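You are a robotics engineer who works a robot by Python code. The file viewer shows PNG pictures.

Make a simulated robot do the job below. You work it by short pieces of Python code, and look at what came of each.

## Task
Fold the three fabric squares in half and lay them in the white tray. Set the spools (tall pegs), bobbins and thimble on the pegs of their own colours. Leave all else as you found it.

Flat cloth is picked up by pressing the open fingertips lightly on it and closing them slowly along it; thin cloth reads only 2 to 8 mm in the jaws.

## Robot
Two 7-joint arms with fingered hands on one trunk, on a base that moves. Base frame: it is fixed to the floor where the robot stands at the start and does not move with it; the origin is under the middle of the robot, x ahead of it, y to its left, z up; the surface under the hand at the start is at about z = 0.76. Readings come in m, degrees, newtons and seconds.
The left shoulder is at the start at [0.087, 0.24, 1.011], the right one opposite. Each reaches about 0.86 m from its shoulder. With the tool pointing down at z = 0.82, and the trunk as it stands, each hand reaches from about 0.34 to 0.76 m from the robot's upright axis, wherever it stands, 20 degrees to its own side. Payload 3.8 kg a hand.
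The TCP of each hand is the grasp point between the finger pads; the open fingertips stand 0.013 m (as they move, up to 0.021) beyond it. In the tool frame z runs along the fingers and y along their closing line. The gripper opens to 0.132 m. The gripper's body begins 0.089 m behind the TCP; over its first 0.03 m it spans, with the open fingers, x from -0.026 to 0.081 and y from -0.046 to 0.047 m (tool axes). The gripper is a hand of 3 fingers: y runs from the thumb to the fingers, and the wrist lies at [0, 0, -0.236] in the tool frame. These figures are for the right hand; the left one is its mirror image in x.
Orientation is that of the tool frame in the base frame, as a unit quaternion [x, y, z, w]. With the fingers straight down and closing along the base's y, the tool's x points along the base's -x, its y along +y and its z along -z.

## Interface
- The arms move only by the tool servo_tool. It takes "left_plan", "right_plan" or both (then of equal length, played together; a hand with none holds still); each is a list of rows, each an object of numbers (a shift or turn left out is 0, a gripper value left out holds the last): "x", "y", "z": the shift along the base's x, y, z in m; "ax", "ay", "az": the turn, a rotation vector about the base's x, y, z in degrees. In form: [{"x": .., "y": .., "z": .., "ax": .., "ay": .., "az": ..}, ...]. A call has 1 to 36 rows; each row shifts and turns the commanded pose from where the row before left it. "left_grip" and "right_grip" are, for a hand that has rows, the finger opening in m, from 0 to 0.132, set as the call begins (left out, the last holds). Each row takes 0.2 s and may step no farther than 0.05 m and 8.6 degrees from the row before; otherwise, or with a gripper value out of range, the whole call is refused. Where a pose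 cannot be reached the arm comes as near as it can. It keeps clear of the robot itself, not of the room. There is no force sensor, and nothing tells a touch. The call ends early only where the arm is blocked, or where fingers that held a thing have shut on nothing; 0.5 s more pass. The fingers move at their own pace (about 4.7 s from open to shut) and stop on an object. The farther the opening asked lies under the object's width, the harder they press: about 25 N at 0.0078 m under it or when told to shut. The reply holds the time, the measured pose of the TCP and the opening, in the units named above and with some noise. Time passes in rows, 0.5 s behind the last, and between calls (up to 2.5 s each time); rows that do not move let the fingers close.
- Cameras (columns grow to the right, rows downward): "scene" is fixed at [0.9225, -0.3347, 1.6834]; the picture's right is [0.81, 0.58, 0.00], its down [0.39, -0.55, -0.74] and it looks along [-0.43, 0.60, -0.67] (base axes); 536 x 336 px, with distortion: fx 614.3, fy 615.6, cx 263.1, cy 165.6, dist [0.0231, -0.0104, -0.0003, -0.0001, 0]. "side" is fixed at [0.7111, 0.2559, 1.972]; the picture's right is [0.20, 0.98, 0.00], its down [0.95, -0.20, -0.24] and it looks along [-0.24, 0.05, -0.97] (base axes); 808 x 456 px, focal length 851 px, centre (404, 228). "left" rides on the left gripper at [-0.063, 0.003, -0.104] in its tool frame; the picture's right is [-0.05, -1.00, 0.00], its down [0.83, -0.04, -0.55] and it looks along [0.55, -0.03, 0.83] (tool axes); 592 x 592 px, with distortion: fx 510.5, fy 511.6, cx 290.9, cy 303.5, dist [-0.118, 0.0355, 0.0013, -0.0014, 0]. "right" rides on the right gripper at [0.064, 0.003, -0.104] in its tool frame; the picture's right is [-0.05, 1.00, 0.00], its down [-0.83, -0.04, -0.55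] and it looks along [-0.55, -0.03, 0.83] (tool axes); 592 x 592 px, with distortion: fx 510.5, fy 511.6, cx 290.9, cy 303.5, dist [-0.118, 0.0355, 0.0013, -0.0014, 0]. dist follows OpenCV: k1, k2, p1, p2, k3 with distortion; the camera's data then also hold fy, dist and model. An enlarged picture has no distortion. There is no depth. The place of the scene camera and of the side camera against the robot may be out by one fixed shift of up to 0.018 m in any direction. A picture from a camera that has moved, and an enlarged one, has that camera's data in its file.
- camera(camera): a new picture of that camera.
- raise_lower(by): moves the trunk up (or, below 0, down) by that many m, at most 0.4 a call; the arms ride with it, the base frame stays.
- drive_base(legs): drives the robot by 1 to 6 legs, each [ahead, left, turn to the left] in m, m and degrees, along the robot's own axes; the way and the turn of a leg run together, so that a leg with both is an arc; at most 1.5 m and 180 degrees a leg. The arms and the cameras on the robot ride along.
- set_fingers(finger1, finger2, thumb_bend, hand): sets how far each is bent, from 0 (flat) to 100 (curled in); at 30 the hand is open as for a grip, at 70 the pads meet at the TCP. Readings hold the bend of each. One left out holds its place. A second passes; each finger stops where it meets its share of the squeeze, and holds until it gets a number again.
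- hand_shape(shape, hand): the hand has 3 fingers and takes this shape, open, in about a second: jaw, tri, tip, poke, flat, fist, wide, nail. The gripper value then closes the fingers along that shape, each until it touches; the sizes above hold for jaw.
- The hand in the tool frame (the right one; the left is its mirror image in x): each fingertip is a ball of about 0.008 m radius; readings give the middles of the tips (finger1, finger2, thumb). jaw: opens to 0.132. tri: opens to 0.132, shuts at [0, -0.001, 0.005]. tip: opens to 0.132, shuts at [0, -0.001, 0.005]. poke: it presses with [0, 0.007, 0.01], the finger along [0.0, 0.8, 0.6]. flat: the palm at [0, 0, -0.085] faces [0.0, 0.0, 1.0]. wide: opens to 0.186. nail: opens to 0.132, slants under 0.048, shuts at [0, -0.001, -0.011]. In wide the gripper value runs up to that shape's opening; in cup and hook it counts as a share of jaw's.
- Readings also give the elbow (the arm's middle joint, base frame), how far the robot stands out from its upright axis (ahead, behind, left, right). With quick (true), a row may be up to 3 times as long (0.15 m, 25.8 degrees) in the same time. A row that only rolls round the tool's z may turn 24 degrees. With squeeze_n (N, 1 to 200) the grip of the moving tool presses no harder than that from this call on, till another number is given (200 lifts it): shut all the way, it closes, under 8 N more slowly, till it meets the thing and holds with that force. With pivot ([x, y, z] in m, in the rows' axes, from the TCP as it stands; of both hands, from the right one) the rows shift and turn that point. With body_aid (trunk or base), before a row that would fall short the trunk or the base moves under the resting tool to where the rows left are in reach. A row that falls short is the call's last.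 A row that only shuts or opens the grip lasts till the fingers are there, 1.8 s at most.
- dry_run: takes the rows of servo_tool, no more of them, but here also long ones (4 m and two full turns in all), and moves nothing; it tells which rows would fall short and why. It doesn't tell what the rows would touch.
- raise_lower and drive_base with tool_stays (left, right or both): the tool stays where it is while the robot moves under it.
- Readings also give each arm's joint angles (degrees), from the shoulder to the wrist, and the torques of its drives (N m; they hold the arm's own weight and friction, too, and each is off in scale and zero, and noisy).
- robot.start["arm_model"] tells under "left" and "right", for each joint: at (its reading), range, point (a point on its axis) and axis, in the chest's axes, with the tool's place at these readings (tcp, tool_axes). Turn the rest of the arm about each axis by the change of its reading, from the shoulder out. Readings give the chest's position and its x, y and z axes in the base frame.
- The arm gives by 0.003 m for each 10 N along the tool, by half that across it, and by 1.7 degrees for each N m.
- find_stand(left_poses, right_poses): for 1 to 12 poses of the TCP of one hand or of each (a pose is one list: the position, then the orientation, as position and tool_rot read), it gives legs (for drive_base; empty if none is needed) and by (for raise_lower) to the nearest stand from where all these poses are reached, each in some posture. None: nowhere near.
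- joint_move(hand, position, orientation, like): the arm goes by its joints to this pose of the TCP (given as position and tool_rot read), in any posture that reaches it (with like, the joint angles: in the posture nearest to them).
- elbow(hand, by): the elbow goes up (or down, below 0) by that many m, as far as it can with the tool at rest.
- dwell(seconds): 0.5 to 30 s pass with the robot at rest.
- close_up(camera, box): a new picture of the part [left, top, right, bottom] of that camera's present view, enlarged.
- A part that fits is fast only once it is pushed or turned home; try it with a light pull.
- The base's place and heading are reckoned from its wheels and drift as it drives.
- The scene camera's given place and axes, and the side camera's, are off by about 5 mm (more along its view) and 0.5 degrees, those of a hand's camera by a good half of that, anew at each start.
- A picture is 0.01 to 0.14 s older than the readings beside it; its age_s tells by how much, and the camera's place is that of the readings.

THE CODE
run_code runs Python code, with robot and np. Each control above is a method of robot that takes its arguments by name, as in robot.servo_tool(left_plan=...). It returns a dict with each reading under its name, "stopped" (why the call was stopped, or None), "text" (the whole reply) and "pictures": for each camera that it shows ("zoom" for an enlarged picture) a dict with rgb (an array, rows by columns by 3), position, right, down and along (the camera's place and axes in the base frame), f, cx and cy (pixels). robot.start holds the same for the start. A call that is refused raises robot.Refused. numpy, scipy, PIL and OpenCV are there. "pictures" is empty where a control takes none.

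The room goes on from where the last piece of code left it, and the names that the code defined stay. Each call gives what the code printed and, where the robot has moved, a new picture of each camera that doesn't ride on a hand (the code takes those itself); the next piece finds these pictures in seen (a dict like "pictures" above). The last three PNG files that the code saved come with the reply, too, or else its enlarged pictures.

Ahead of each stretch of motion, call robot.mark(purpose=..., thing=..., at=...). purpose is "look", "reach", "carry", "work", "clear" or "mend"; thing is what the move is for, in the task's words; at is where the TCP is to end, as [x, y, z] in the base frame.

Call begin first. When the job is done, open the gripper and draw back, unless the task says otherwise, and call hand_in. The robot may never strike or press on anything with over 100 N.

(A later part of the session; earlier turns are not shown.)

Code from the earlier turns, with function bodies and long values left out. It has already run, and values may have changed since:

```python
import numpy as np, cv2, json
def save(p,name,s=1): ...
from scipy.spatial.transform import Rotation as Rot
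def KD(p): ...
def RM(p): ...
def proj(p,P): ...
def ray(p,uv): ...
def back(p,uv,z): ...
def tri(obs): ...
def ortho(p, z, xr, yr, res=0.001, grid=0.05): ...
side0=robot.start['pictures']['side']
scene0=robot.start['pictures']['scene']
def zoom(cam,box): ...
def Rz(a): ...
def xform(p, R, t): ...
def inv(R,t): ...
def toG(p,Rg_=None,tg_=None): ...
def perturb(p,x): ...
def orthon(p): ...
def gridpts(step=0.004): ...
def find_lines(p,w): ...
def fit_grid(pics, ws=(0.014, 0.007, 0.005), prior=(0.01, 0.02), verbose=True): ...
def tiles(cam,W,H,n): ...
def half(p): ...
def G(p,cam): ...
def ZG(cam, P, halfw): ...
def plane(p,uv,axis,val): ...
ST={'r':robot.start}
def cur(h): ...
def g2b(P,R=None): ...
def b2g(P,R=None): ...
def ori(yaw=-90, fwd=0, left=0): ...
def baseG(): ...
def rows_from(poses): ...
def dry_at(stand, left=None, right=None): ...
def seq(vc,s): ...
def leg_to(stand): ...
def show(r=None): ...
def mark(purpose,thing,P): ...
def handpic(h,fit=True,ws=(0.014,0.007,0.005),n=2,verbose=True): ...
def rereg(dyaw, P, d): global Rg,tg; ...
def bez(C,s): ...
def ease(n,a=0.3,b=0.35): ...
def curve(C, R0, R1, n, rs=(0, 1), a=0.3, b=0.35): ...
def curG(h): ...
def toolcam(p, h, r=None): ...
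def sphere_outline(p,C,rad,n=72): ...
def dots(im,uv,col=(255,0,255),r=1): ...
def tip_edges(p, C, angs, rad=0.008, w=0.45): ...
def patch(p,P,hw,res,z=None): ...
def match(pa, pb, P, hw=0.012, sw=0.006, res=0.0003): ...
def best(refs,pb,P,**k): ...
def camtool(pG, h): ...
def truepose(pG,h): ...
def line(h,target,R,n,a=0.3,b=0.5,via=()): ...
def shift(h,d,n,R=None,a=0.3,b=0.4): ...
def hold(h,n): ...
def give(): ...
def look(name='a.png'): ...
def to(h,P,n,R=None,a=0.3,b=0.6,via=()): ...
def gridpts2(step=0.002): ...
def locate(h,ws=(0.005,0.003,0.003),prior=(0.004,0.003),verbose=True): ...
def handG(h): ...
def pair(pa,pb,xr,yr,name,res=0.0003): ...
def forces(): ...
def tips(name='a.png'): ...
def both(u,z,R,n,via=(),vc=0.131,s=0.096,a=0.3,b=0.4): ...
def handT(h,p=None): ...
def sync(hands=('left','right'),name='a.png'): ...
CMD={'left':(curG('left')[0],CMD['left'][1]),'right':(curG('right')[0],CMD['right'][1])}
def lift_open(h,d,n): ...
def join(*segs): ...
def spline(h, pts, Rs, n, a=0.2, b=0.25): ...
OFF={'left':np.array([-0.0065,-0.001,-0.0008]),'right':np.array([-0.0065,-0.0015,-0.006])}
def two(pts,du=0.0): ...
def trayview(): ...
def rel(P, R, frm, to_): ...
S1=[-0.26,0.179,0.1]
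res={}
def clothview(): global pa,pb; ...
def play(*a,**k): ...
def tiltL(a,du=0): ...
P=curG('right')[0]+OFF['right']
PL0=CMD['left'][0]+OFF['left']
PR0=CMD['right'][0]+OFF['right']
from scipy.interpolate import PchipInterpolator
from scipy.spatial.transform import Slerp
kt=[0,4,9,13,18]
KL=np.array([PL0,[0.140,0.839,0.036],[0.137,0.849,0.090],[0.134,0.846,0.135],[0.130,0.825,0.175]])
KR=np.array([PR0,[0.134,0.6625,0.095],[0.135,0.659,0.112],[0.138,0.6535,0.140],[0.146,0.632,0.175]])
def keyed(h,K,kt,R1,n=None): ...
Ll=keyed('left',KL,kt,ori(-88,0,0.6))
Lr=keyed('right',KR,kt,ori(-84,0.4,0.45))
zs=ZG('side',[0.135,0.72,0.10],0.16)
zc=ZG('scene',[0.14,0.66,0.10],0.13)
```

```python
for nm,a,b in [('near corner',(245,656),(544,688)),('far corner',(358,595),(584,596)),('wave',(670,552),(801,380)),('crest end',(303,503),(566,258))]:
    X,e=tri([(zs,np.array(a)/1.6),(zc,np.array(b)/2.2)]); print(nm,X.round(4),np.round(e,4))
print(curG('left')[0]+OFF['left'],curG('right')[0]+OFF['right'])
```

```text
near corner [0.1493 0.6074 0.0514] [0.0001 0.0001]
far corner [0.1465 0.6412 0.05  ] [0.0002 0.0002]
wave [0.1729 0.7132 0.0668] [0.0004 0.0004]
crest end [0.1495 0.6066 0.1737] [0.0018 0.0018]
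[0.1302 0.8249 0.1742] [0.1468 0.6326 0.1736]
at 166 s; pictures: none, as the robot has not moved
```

```python
Snow=list(baseG()); vc=0.131; s=0.098
tl=rel([0.235,vc+s,0.175],ori(-90,0.4),S1,Snow); tr=rel([0.235,vc-s,0.175],ori(-90,0.4),S1,Snow); print(tl[0],tr[0])
a0=CMD['left'][0]+OFF['left']; b0=CMD['right'][0]+OFF['right']
def pairpath(a0,b0,a1,b1,Ra,Rb,n,a=0.3,b=0.35):
    m0=(a0+b0)/2; m1=(a1+b1)/2; d0=a0-b0; d1=a1-b1
    an0=np.arctan2(d0[1],d0[0]); an1=np.arctan2(d1[1],d1[0]); l0=np.linalg.norm(d0[:2]); l1=np.linalg.norm(d1[:2])
    sa=Slerp([0,1],Rot.concatenate([CMD['left'][1],Ra])); sb=Slerp([0,1],Rot.concatenate([CMD['right'][1],Rb])); A=[];B=[]
    for k in ease(n,a,b):
        k=min(k,1); an=an0+(an1-an0)*k; l=l0+(l1-l0)*k; d=np.array([l*np.cos(an),l*np.sin(an),d0[2]+(d1[2]-d0[2])*k]); m=m0+(m1-m0)*k
        A.append((m+d/2-OFF['left'],sa(k))); B.append((m-d/2-OFF['right'],sb(k)))
    return A,B
Ll,Lr=pairpath(a0,b0,tl[0],tr[0],tl[1],tr[1],14)
play(Ll,Lr,dry=True); print(leg_to(S1))
print(dry_at(S1,[([0.235,vc+s,0.175],ori()),([0.33,vc+s,0.07],ori(-90,14)),([0.43,vc+s,0.04],ori(-90,12))],[([0.235,vc-s,0.175],ori()),([0.33,vc-s,0.07],ori(-90,14)),([0.43,vc-s,0.04],ori(-90,12))]))
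```

```text
[0.0984 0.5901 0.175 ] [0.2122 0.4306 0.175 ]
left 14 max step 0.0225 3.13
right 14 max step 0.0204 2.76
every row is in reach
left fingertips at the last pose, as now bent (base frame): [[0.386, 0.438, 0.931], [0.369, 0.454, 0.931], [0.369, 0.437, 0.933]]
right fingertips at the last pose, as now bent (base frame): [[0.513, 0.323, 0.936], [0.531, 0.307, 0.935], [0.514, 0.306, 0.937]]
[-0.010821291029891681, -0.08511088526693639, -35.5]
every row is in reach
left fingertips at the last pose, as now bent (base frame): [[0.51, 0.58, 0.796], [0.493, 0.597, 0.796], [0.493, 0.579, 0.796]]
right fingertips at the last pose, as now bent (base frame): [[0.637, 0.464, 0.797], [0.655, 0.448, 0.796], [0.638, 0.447, 0.795]]
at 166 s; pictures: scene, side
```

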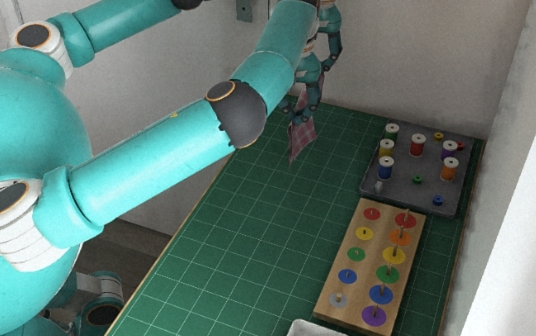

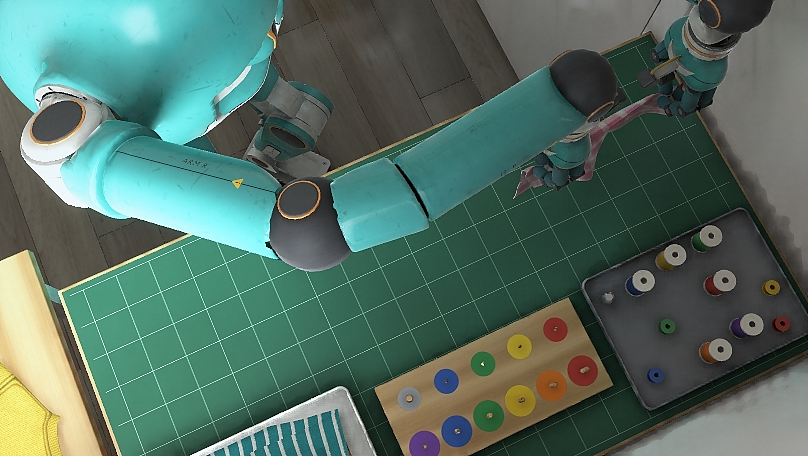

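```python
play(Ll,Lr)
r=ST['r']
if not r['stopped'] and r['left_opening']>-0.001:
    ST['r']=robot.drive_base(legs=[leg_to(S1)]); show()
    for h in ('left','right'): CMD[h]=curG(h)
look()
```

```text
t 169.5 stopped None base [-0.276  0.262 35.6  ]
left G [0.1069 0.5913 0.1767] z [ 0.006  0.006 -1.   ] y [0.815 0.579 0.008] open 0.0016 bend [70.0, 70.0, 72.0] elbowG [-0.134  0.756  0.346] q [126.7, 49.4, -66.7, 95.0, 102.4, -101.7, 75.8]
right G [0.2201 0.4332 0.1814] z [ 0.006 -0.002 -1.   ] y [0.818 0.576 0.004] open 0.0005 bend [71.0, 70.0, 72.0] elbowG [0.242 0.136 0.397] q [137.2, 67.5, -85.0, 102.3, 111.5, -92.1, 64.6]
t 172.1 stopped None base [-0.259  0.174  0.3  ]
left G [0.2424 0.2274 0.1766] z [ 0.008 -0.001 -1.   ] y [1.    0.002 0.008] open 0.0016 bend [70.0, 70.0, 72.0] elbowG [0.141 0.5   0.346] q [126.6, 49.4, -66.7, 94.9, 102.4, -101.7, 75.7]
right G [0.2441 0.0326 0.1812] z [ 0.004 -0.005 -1.   ] y [ 1.    -0.001  0.004] open 0.0005 bend [71.0, 70.0, 72.0] elbowG [ 0.09  -0.224  0.397] q [137.2, 67.5, -85.1, 102.3, 111.5, -92.1, 64.6]
at 173 s; pictures: scene, side, a.png
```

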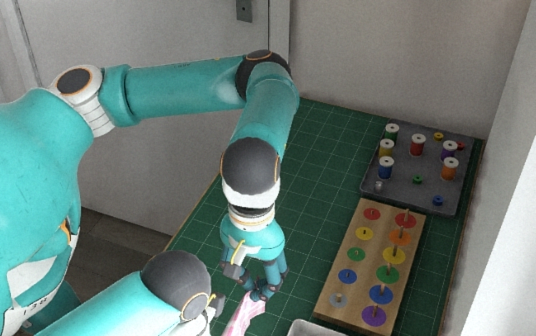

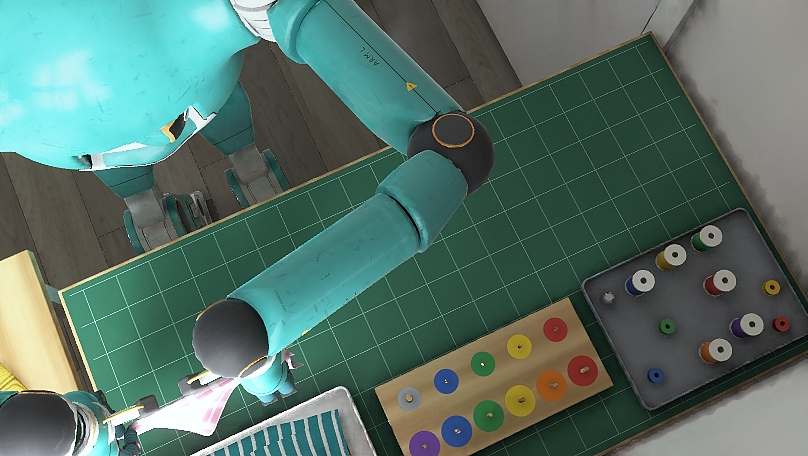

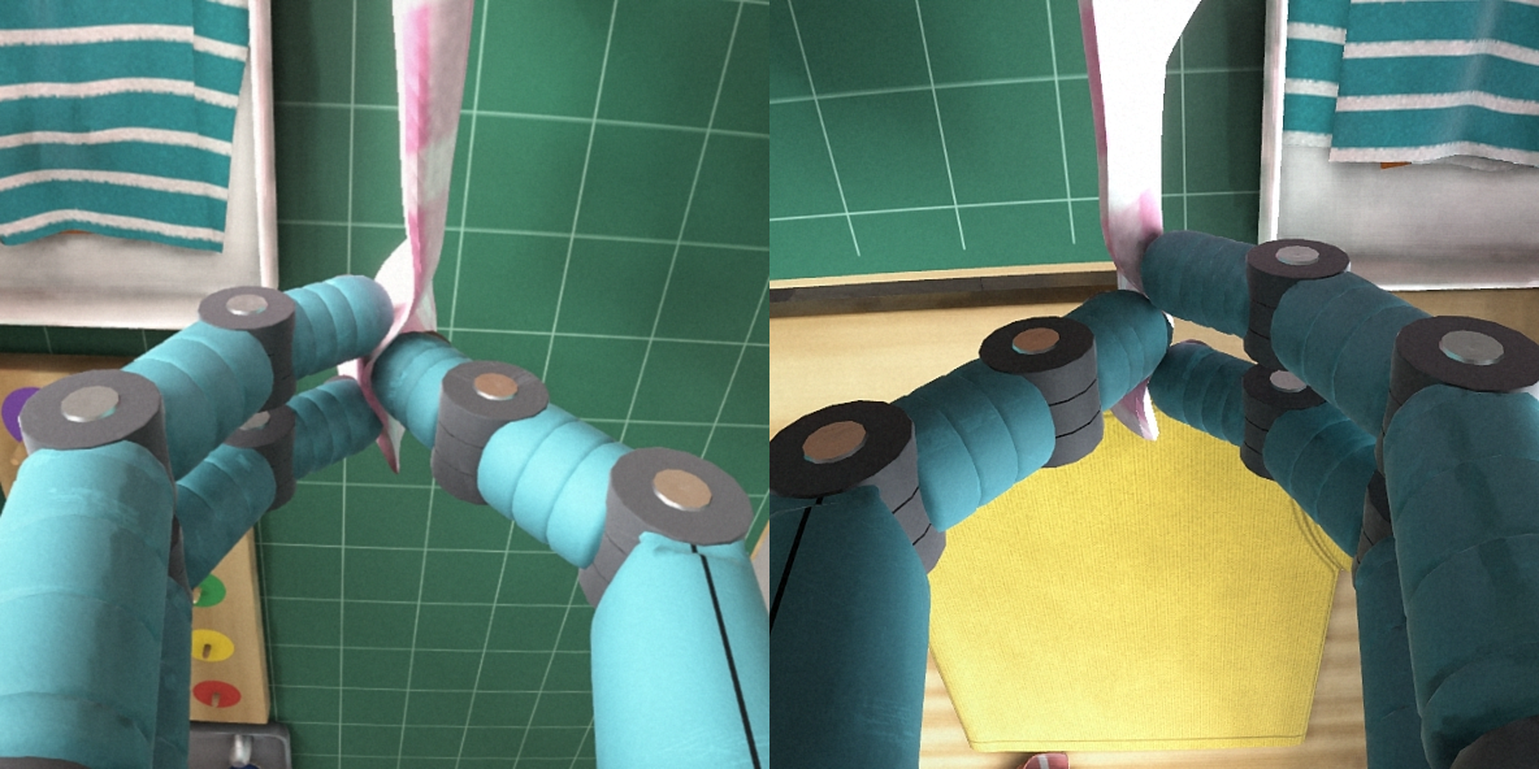

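```python
for h in ('right','left'):
    pg,x=locate(h,ws=(0.014,0.007,0.004,0.003),prior=(0.008,0.008)); P,R=truepose(pg,h); p,Rc=curG(h)
    print(h,'true',P.round(4),'diff',((P-p)*1000).round(1),'rot diff',np.degrees((R*Rc.inv()).as_rotvec()).round(2),'z',R.as_matrix()[:,2].round(4)); res[h]=pg
save(np.hstack([ortho(res['left'],0.012,(0.20,0.48),(0.13,0.31),0.0004,0.02),ortho(res['right'],0.012,(0.20,0.48),(-0.05,0.13),0.0004,0.02)]),'a.png',1.2)
save(ZG('side',[0.27,0.15,0.08],0.17),'b.png',1.6)
```

```text
n 287 med|r| mm 0.032 rot deg [-0.31  0.03 -0.7 ] shift mm [ 0.9 -2.5 -1.2] sd [0.5 0.7 0.3]
right true [0.236  0.0273 0.1746] diff [-8.1 -5.4 -6.6] rot diff [-0.31  0.49  0.31] z [-0.0048 -0.0102 -0.9999]
n 1688 med|r| mm 0.024 rot deg [-0.08 -0.02 -0.66] shift mm [-0.9 -3.3 -0.3] sd [0.  0.  0.1]
left true [0.2352 0.2216 0.1756] diff [-7.2 -5.8 -1. ] rot diff [-0.59  0.11 -0.71] z [ 0.0064 -0.0113 -0.9999]
at 173 s; pictures: a.png, b.png
```

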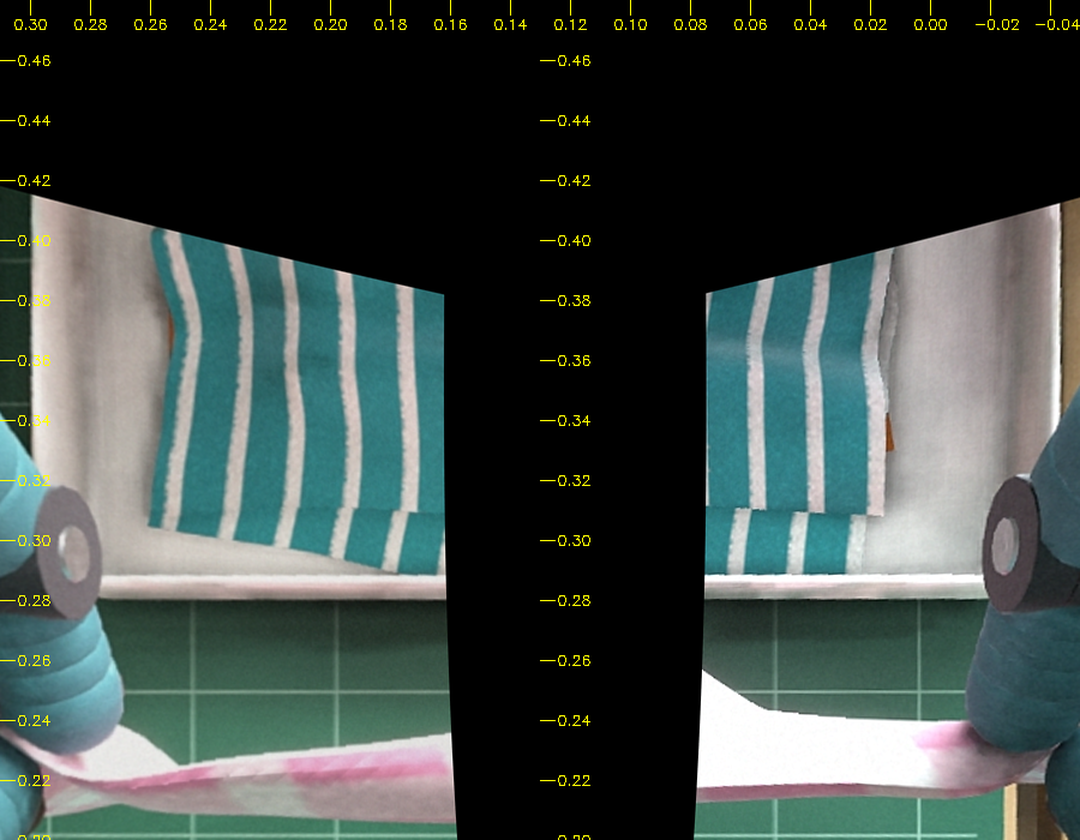

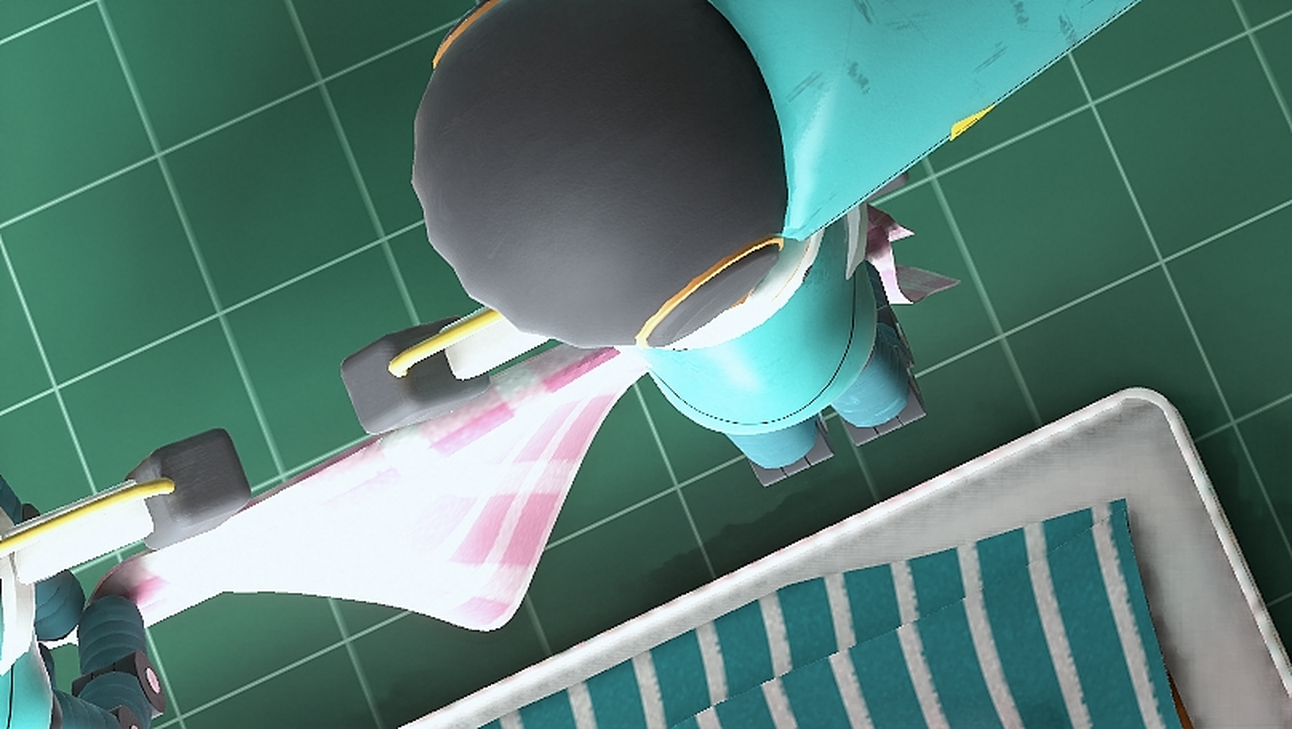

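```python
rereg(-0.68,[0.243,0.13,0],[-0.0005,-0.004,0])
for h in ('left','right'): CMD[h]=curG(h)
sync(); print(baseG())
zs=ZG('side',[0.27,0.15,0.08],0.17); print(back(zs,np.array([[497,630]])/1.6,0.065))
s=0.098
def lay(pts,Rs,n,dl=0,a=0.2,b=0.25):
    return (spline('left',[[u+dl*(i+1)/len(pts),vc+s,z] for i,(u,z) in enumerate(pts)],[(k,ori(-90,f,0.5)) for k,f in Rs],n,a,b),
            spline('right',[[u,vc-s,z] for u,z in pts],[(k,ori(-91,f,0.5)) for k,f in Rs],n,a,b))
Ll,Lr=lay([(0.229,0.15),(0.231,0.125),(0.25,0.10),(0.288,0.080),(0.335,0.068)],[(0.3,4),(0.7,12),(1,14)],18)
play(Ll,Lr,dry=True)
```

```text
n 1694 med|r| mm 0.025 rot deg [-0.08 -0.01  0.02] shift mm [-0.8  0.8 -0.3] sd [0.  0.  0.1]
left true [0.2352 0.2216 0.1756] OFF [-7.86 -1.81 -0.97] z [ 0.0064 -0.0113 -0.9999] y [ 0.9999 -0.0106  0.0065]
n 287 med|r| mm 0.031 rot deg [-0.26  0.03 -0.02] shift mm [ 1.8  1.3 -1.1] sd [0.5 0.6 0.3]
right true [0.236  0.0271 0.1746] OFF [-6.46 -1.52 -6.57] z [-0.0047 -0.0093 -0.9999] y [ 1.      0.0044 -0.0048]
[-0.2588  0.1757 -0.38  ]
[[0.2718 0.1023 0.065 ]]
left 18 max step 0.0117 1.33
right 18 max step 0.0117 1.33
every row is in reach
left fingertips at the last pose, as now bent (base frame): [[0.689, 0.133, 0.825], [0.685, 0.157, 0.825], [0.675, 0.142, 0.824]]
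right fingertips at the last pose, as now bent (base frame): [[0.727, -0.035, 0.831], [0.732, -0.058, 0.83], [0.717, -0.049, 0.829]]
at 173 s; pictures: scene, side, a.png
```

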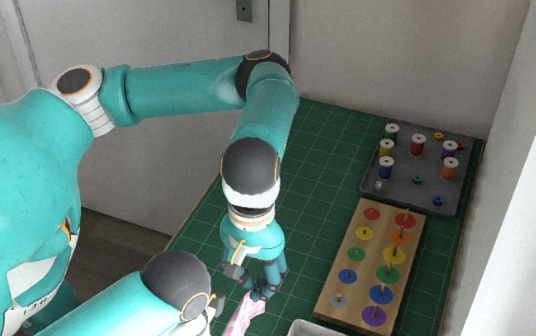

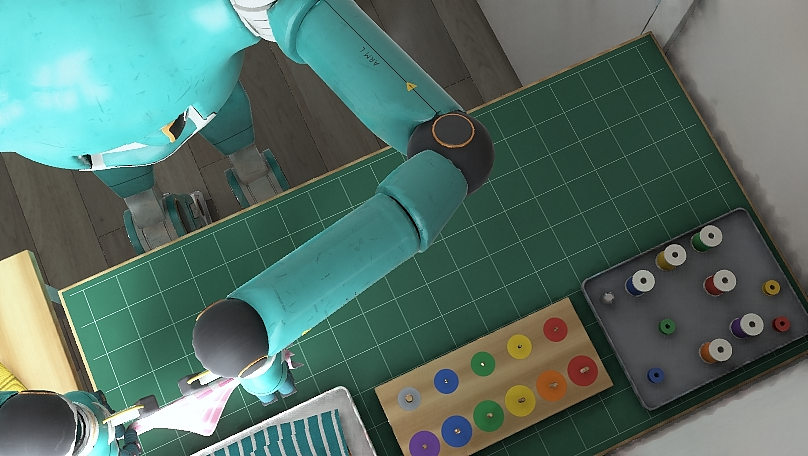

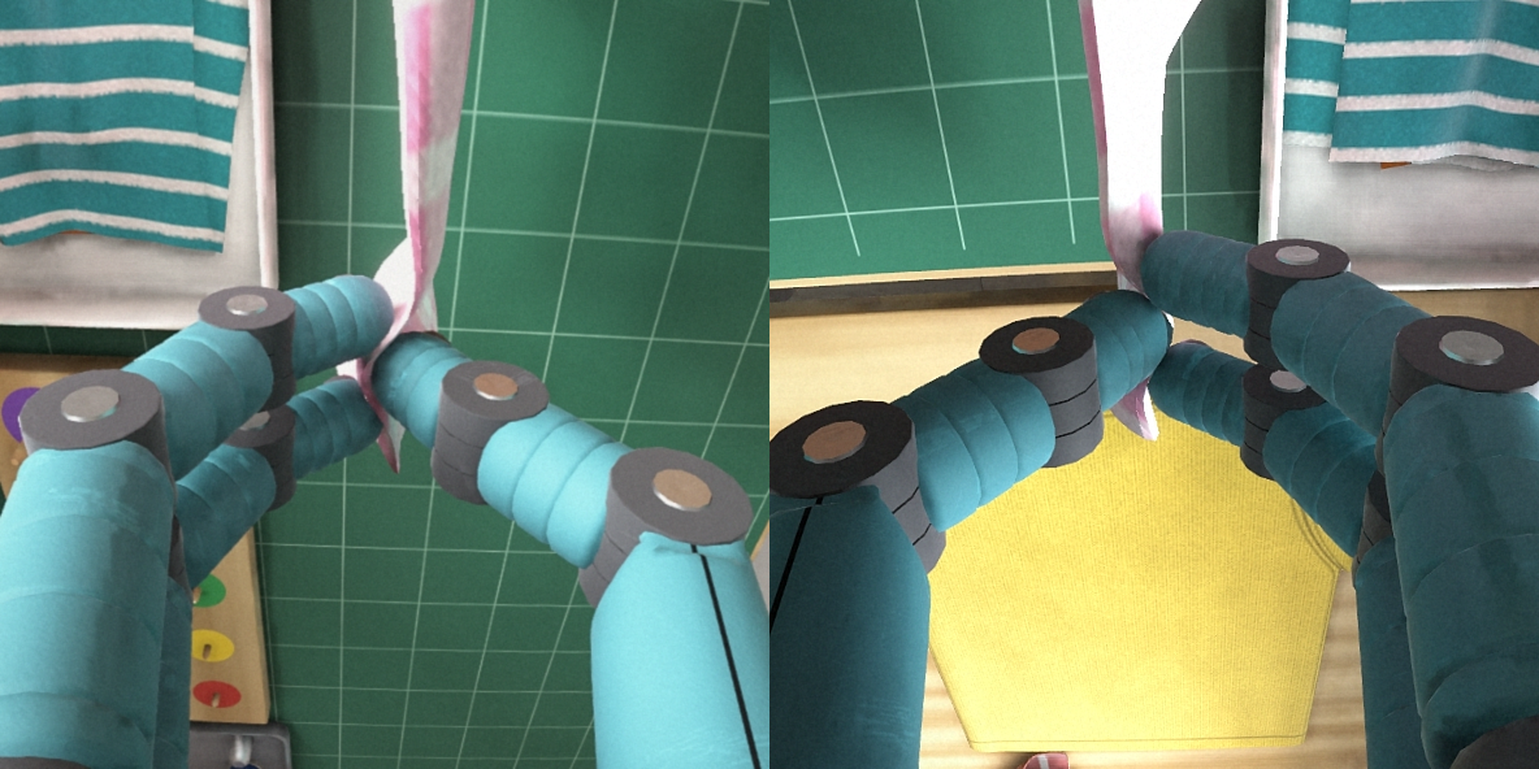

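```python
play(Ll,Lr); print(give()); look(); save(ZG('side',[0.29,0.17,0.04],0.17),'b.png',1.6)
```

```text
t 177.4 stopped None base [-0.259  0.175 -0.38 ]
left G [0.3423 0.2299 0.0693] z [ 0.24   0.01  -0.971] y [ 0.971 -0.005  0.24 ] open 0.0016 bend [70.0, 70.0, 72.0] elbowG [0.153 0.496 0.295] q [117.6, 46.9, -74.7, 89.7, 80.3, -86.2, 69.6]
right G [0.3408 0.0337 0.0757] z [ 0.238  0.005 -0.971] y [ 0.971 -0.018  0.238] open 0.0005 bend [71.0, 71.0, 72.0] elbowG [ 0.113 -0.21   0.348] q [126.5, 61.6, -90.6, 96.7, 90.3, -73.7, 64.0]
{'left': array([-0.55, -0.94,  0.33]), 'right': array([-0.68, -0.79,  1.13])}
at 178 s; pictures: scene, side, a.png, b.png
```

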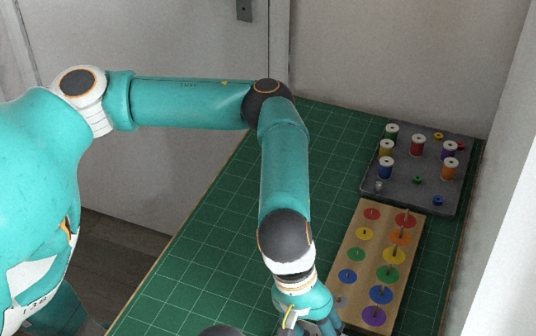

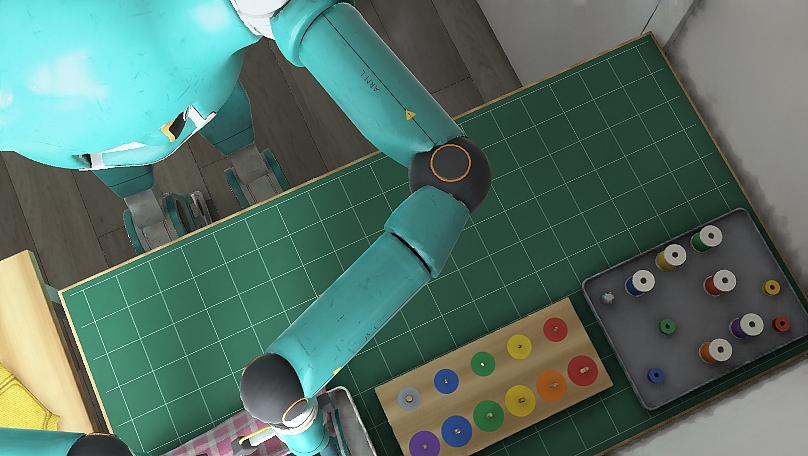

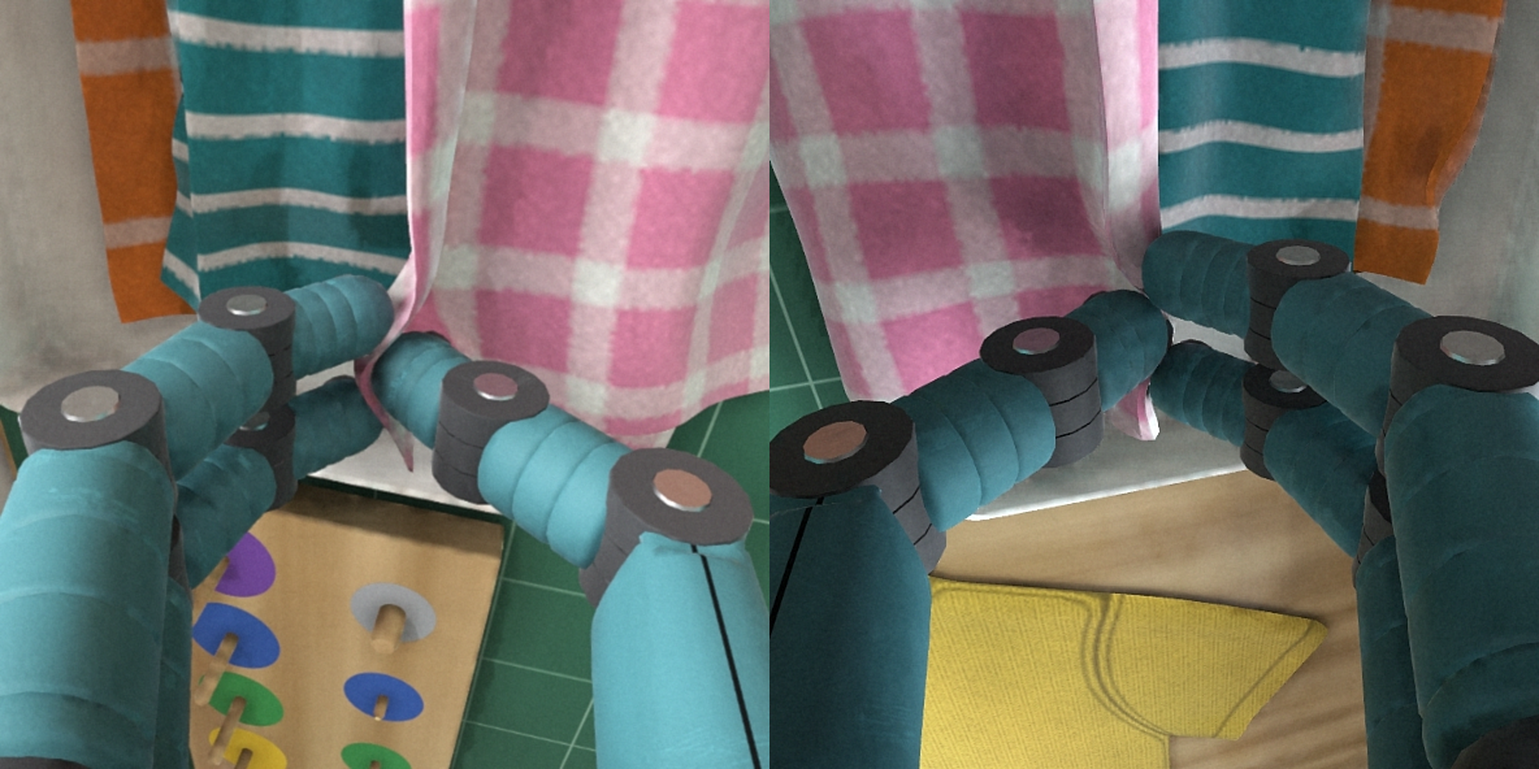

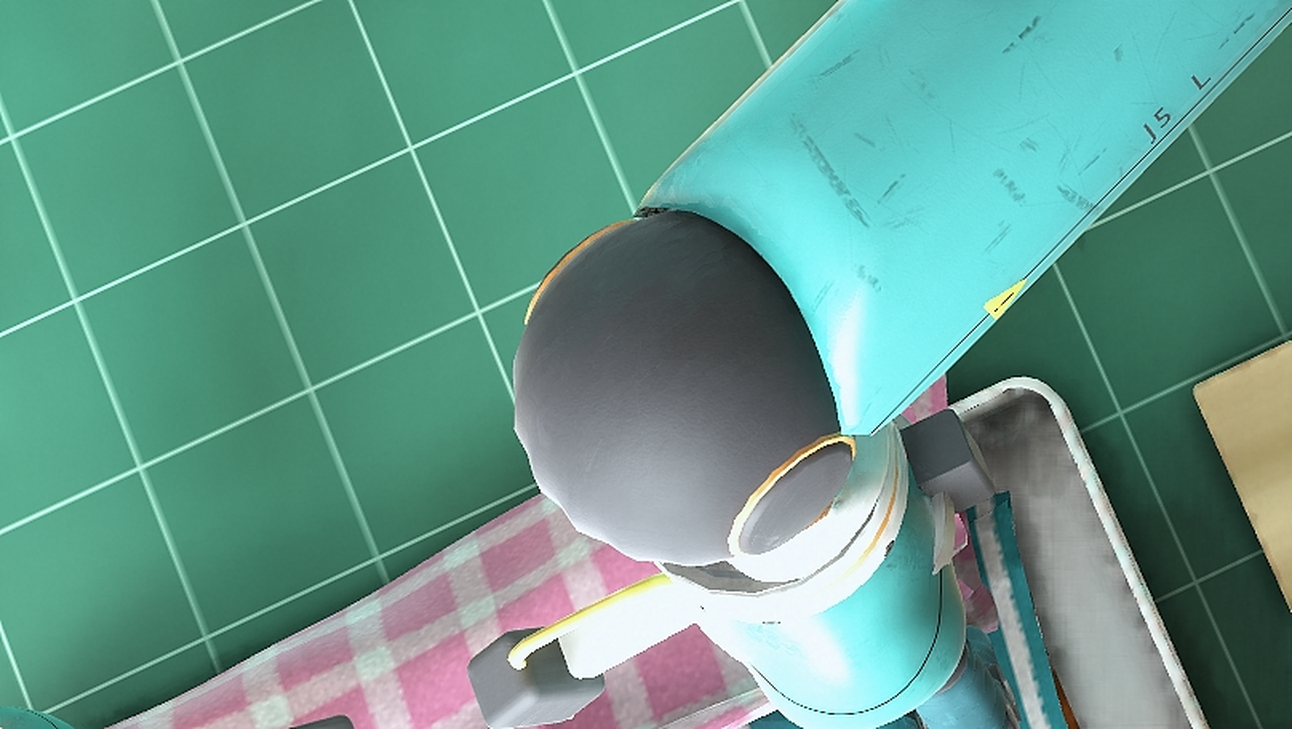

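```python
Ll,Lr=lay([(0.37,0.064),(0.40,0.057),(0.418,0.047)],[(1,15)],9,dl=0.012,a=0.25,b=0.35)
play(Ll,Lr,dry=True); play(Ll,Lr); print(give()); look(); trayview()
```

```text
left 9 max step 0.014 0.14
right 9 max step 0.0123 0.14
every row is in reach
left fingertips at the last pose, as now bent (base frame): [[0.782, 0.155, 0.804], [0.777, 0.179, 0.805], [0.767, 0.164, 0.803]]
right fingertips at the last pose, as now bent (base frame): [[0.807, -0.016, 0.811], [0.813, -0.039, 0.81], [0.798, -0.03, 0.808]]
t 179.8 stopped None base [-0.259  0.175 -0.38 ]
left G [0.4377 0.2301 0.048 ] z [ 0.255  0.01  -0.967] y [ 0.967 -0.004  0.255] open 0.0016 bend [70.0, 70.0, 72.0] elbowG [0.164 0.437 0.275] q [117.1, 35.8, -74.4, 59.9, 78.3, -81.3, 50.9]
right G [0.4236 0.0338 0.0543] z [ 0.252  0.006 -0.968] y [ 0.968 -0.016  0.252] open 0.0005 bend [71.0, 71.0, 72.0] elbowG [ 0.14  -0.163  0.318] q [122.4, 51.3, -88.9, 73.0, 90.5, -72.1, 50.1]
{'left': array([-0.12, -0.73,  0.03]), 'right': array([-0.81, -0.75,  0.73])}
at 180 s; pictures: scene, side, a.png, b.png, c.png
```

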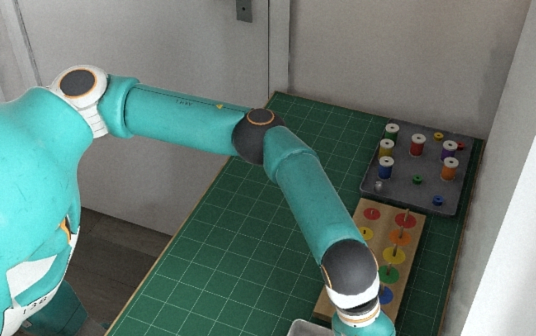

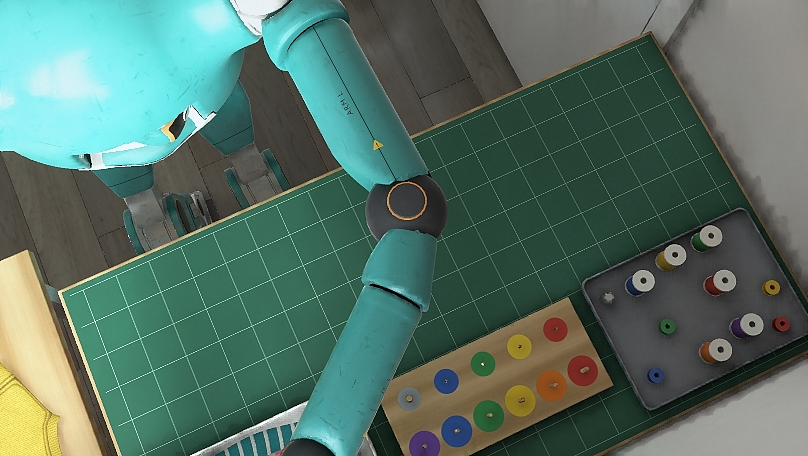

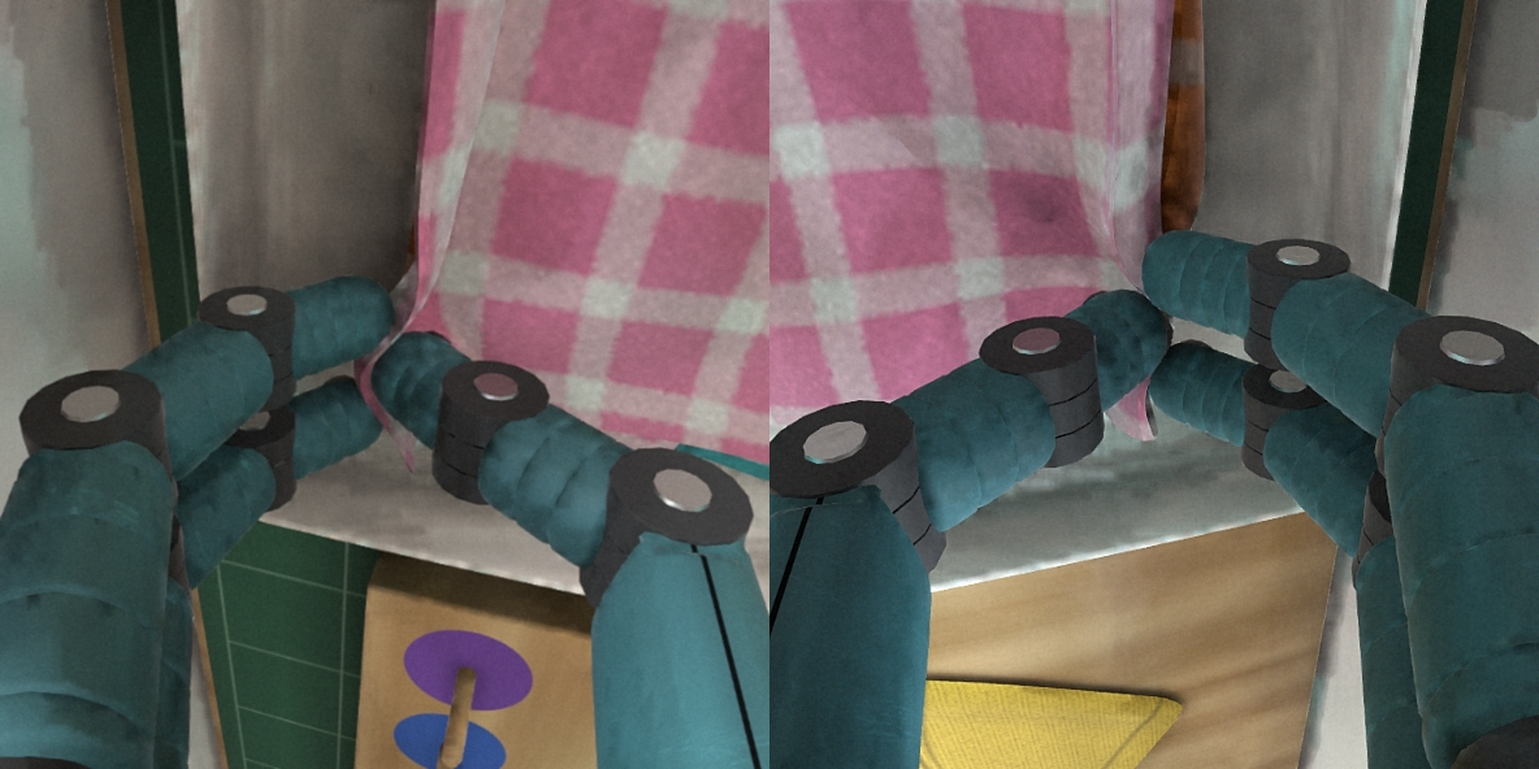

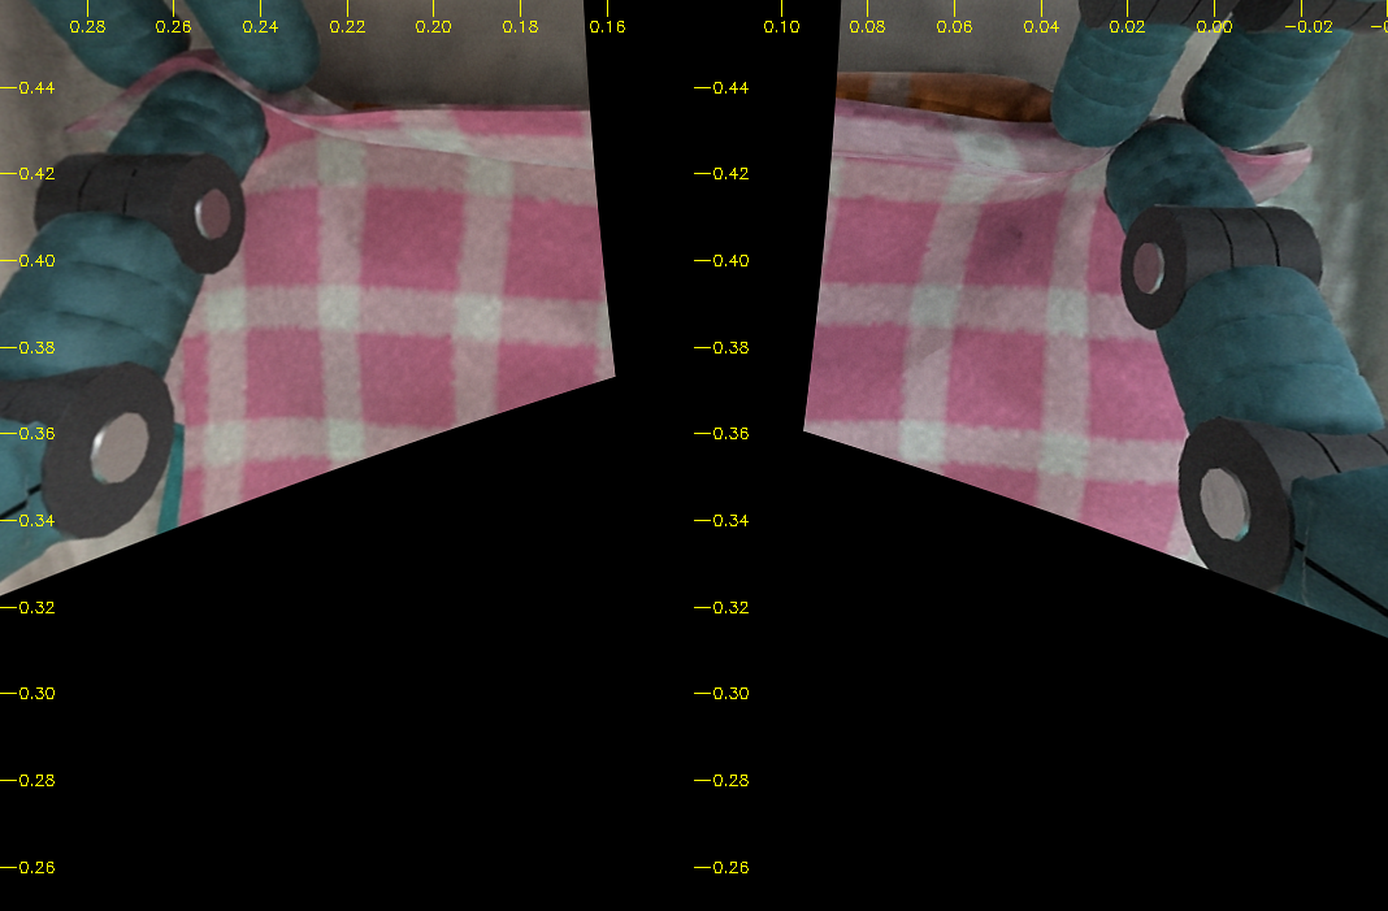

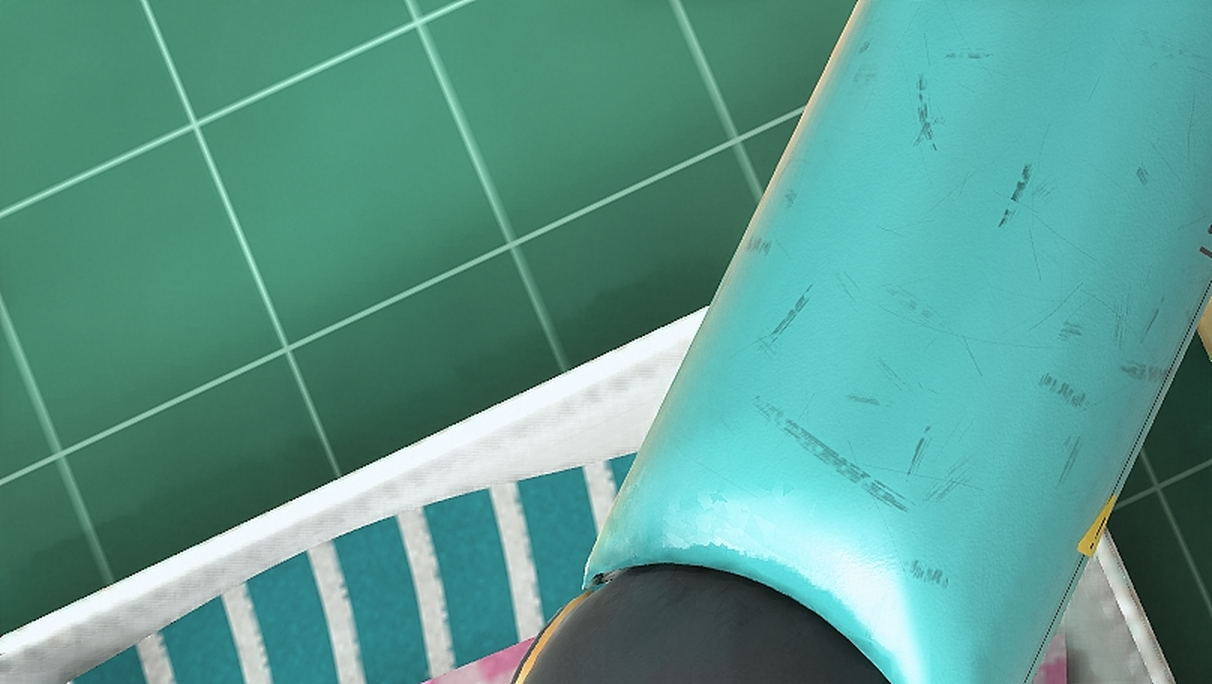

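```python
def key2(KL,KR,kt,fw):
    out=[]
    for h,K,yaw in (('left',KL,-90),('right',KR,-91)):
        K=np.array([CMD[h][0]+OFF[h]]+K); f=PchipInterpolator(kt,K); g=PchipInterpolator(kt,fw)
        out.append([CMD[h]]+[(f(i)-OFF[h],ori(yaw,float(g(i)),0.5)) for i in range(1,kt[-1]+1)])
    return out
vl,vr=vc+s,vc-s
Ll,Lr=key2([[0.435,vl,0.035]],[[0.422,vr,0.036]],[0,3],[15,22])
play(Ll,Lr,quiet=True); print(give())
mark('clear','pink fabric square',[0.36,0.131,0.15])
Ll,Lr=key2([[0.440,vl,0.0355],[0.445,vl,0.038]],[[0.427,vr,0.0365],[0.432,vr,0.038]],[0,3,6],[22,22,22])
play(Ll,Lr,lg=0.024,rg=0.024); print(give()); look()
```

```text
{'left': array([-0.28, -0.21,  0.33]), 'right': array([-0.46, -0.11,  0.33])}
t 182.7 stopped None base [-0.259  0.175 -0.38 ]
left G [0.4522 0.2306 0.0395] z [ 0.371  0.009 -0.928] y [ 0.928 -0.005  0.371] open 0.0238 bend [63.0, 63.0, 63.0] elbowG [0.163 0.449 0.271] q [116.5, 37.8, -77.1, 65.2, 73.0, -75.2, 55.8]
right G [0.438  0.034  0.0449] z [ 0.374  0.006 -0.927] y [ 0.927 -0.017  0.374] open 0.0239 bend [63.0, 63.0, 63.0] elbowG [ 0.137 -0.171  0.318] q [122.7, 52.9, -92.3, 77.9, 83.9, -64.6, 56.2]
{'left': array([-0.63, -0.2 ,  0.53]), 'right': array([-0.48, -0.48,  0.33])}
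at 183 s; pictures: scene, side, a.png
```

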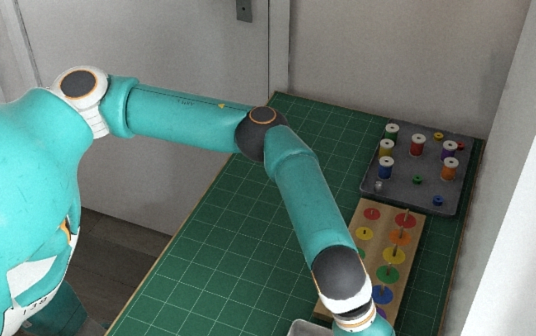

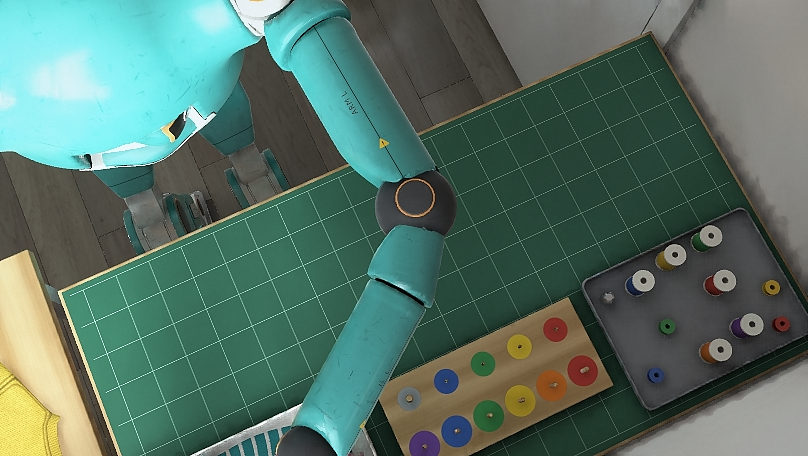

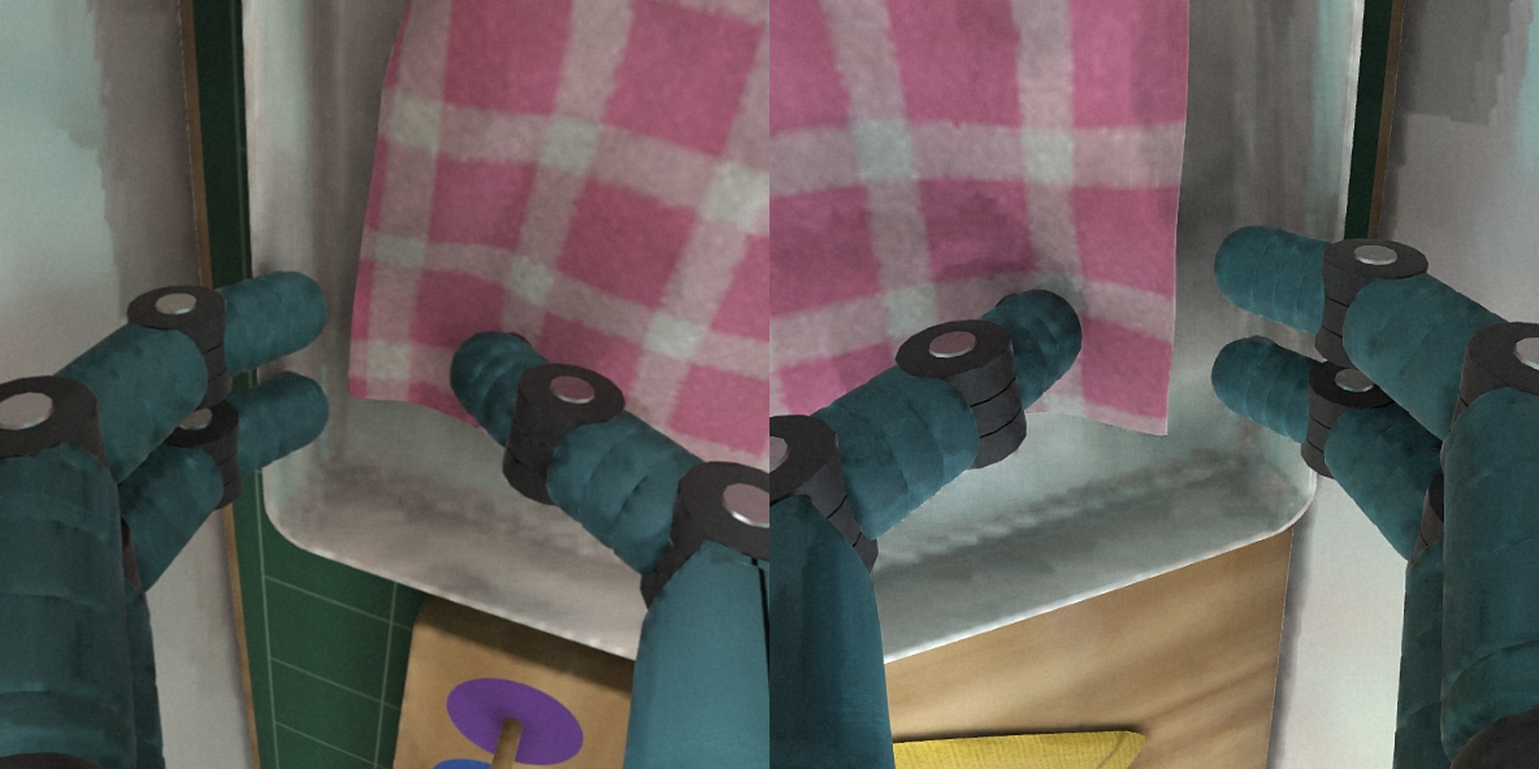

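```python
OBJ={'blue spool':(0.328,0.717),'yellow spool':(0.314,0.774),'green spool':(0.312,0.835),'red spool':(0.376,0.820),'orange spool':(0.457,0.768),'purple spool':(0.444,0.823),
'green bobbin':(0.399,0.729),'blue bobbin':(0.451,0.681),'yellow bobbin':(0.412,0.889),'red bobbin':(0.463,0.875),'thimble':(0.328,0.672)}
def ZG6(cam,P):
    base=G(side0 if cam=='side' else scene0,cam); H,W=base['rgb'].shape[:2]; uv=proj(base,P)[0]; w=int(np.ceil(W/6)); h=int(np.ceil(H/6))
    x0=int(np.clip(round(uv[0]-w/2),0,W-w)); y0=int(np.clip(round(uv[1]-h/2),0,H-h))
    return G(zoom(cam,[x0,y0,x0+w,y0+h]),cam)
def crop(p,P,half_px,scale):
    uv=proj(p,P)[0]; M=np.array([[scale,0,half_px*scale-uv[0]*scale],[0,scale,half_px*scale-uv[1]*scale]])
    return cv2.warpAffine(p['rgb'],M,(int(2*half_px*scale),)*2,flags=cv2.INTER_CUBIC)
PS={};PC={}
for k,(u,v) in OBJ.items():
    z=0.028 if 'spool' in k else 0.012
    PS[k]=ZG6('side',[u,v,z]); PC[k]=ZG6('scene',[u,v,z])
ks=list(OBJ)
def sheet(D,hp,sc):
    ims=[crop(D[k],[*OBJ[k],0.028 if 'spool' in k else 0.012],hp,sc) for k in ks]; ims.append(ims[0]*0)
    return np.vstack([np.hstack(ims[i:i+4]) for i in (0,4,8)])
save(sheet(PS,120,1.5),'a.png'); save(sheet(PC,100,1.8),'b.png')
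```

```text
at 183 s; pictures: a.png, b.png
```

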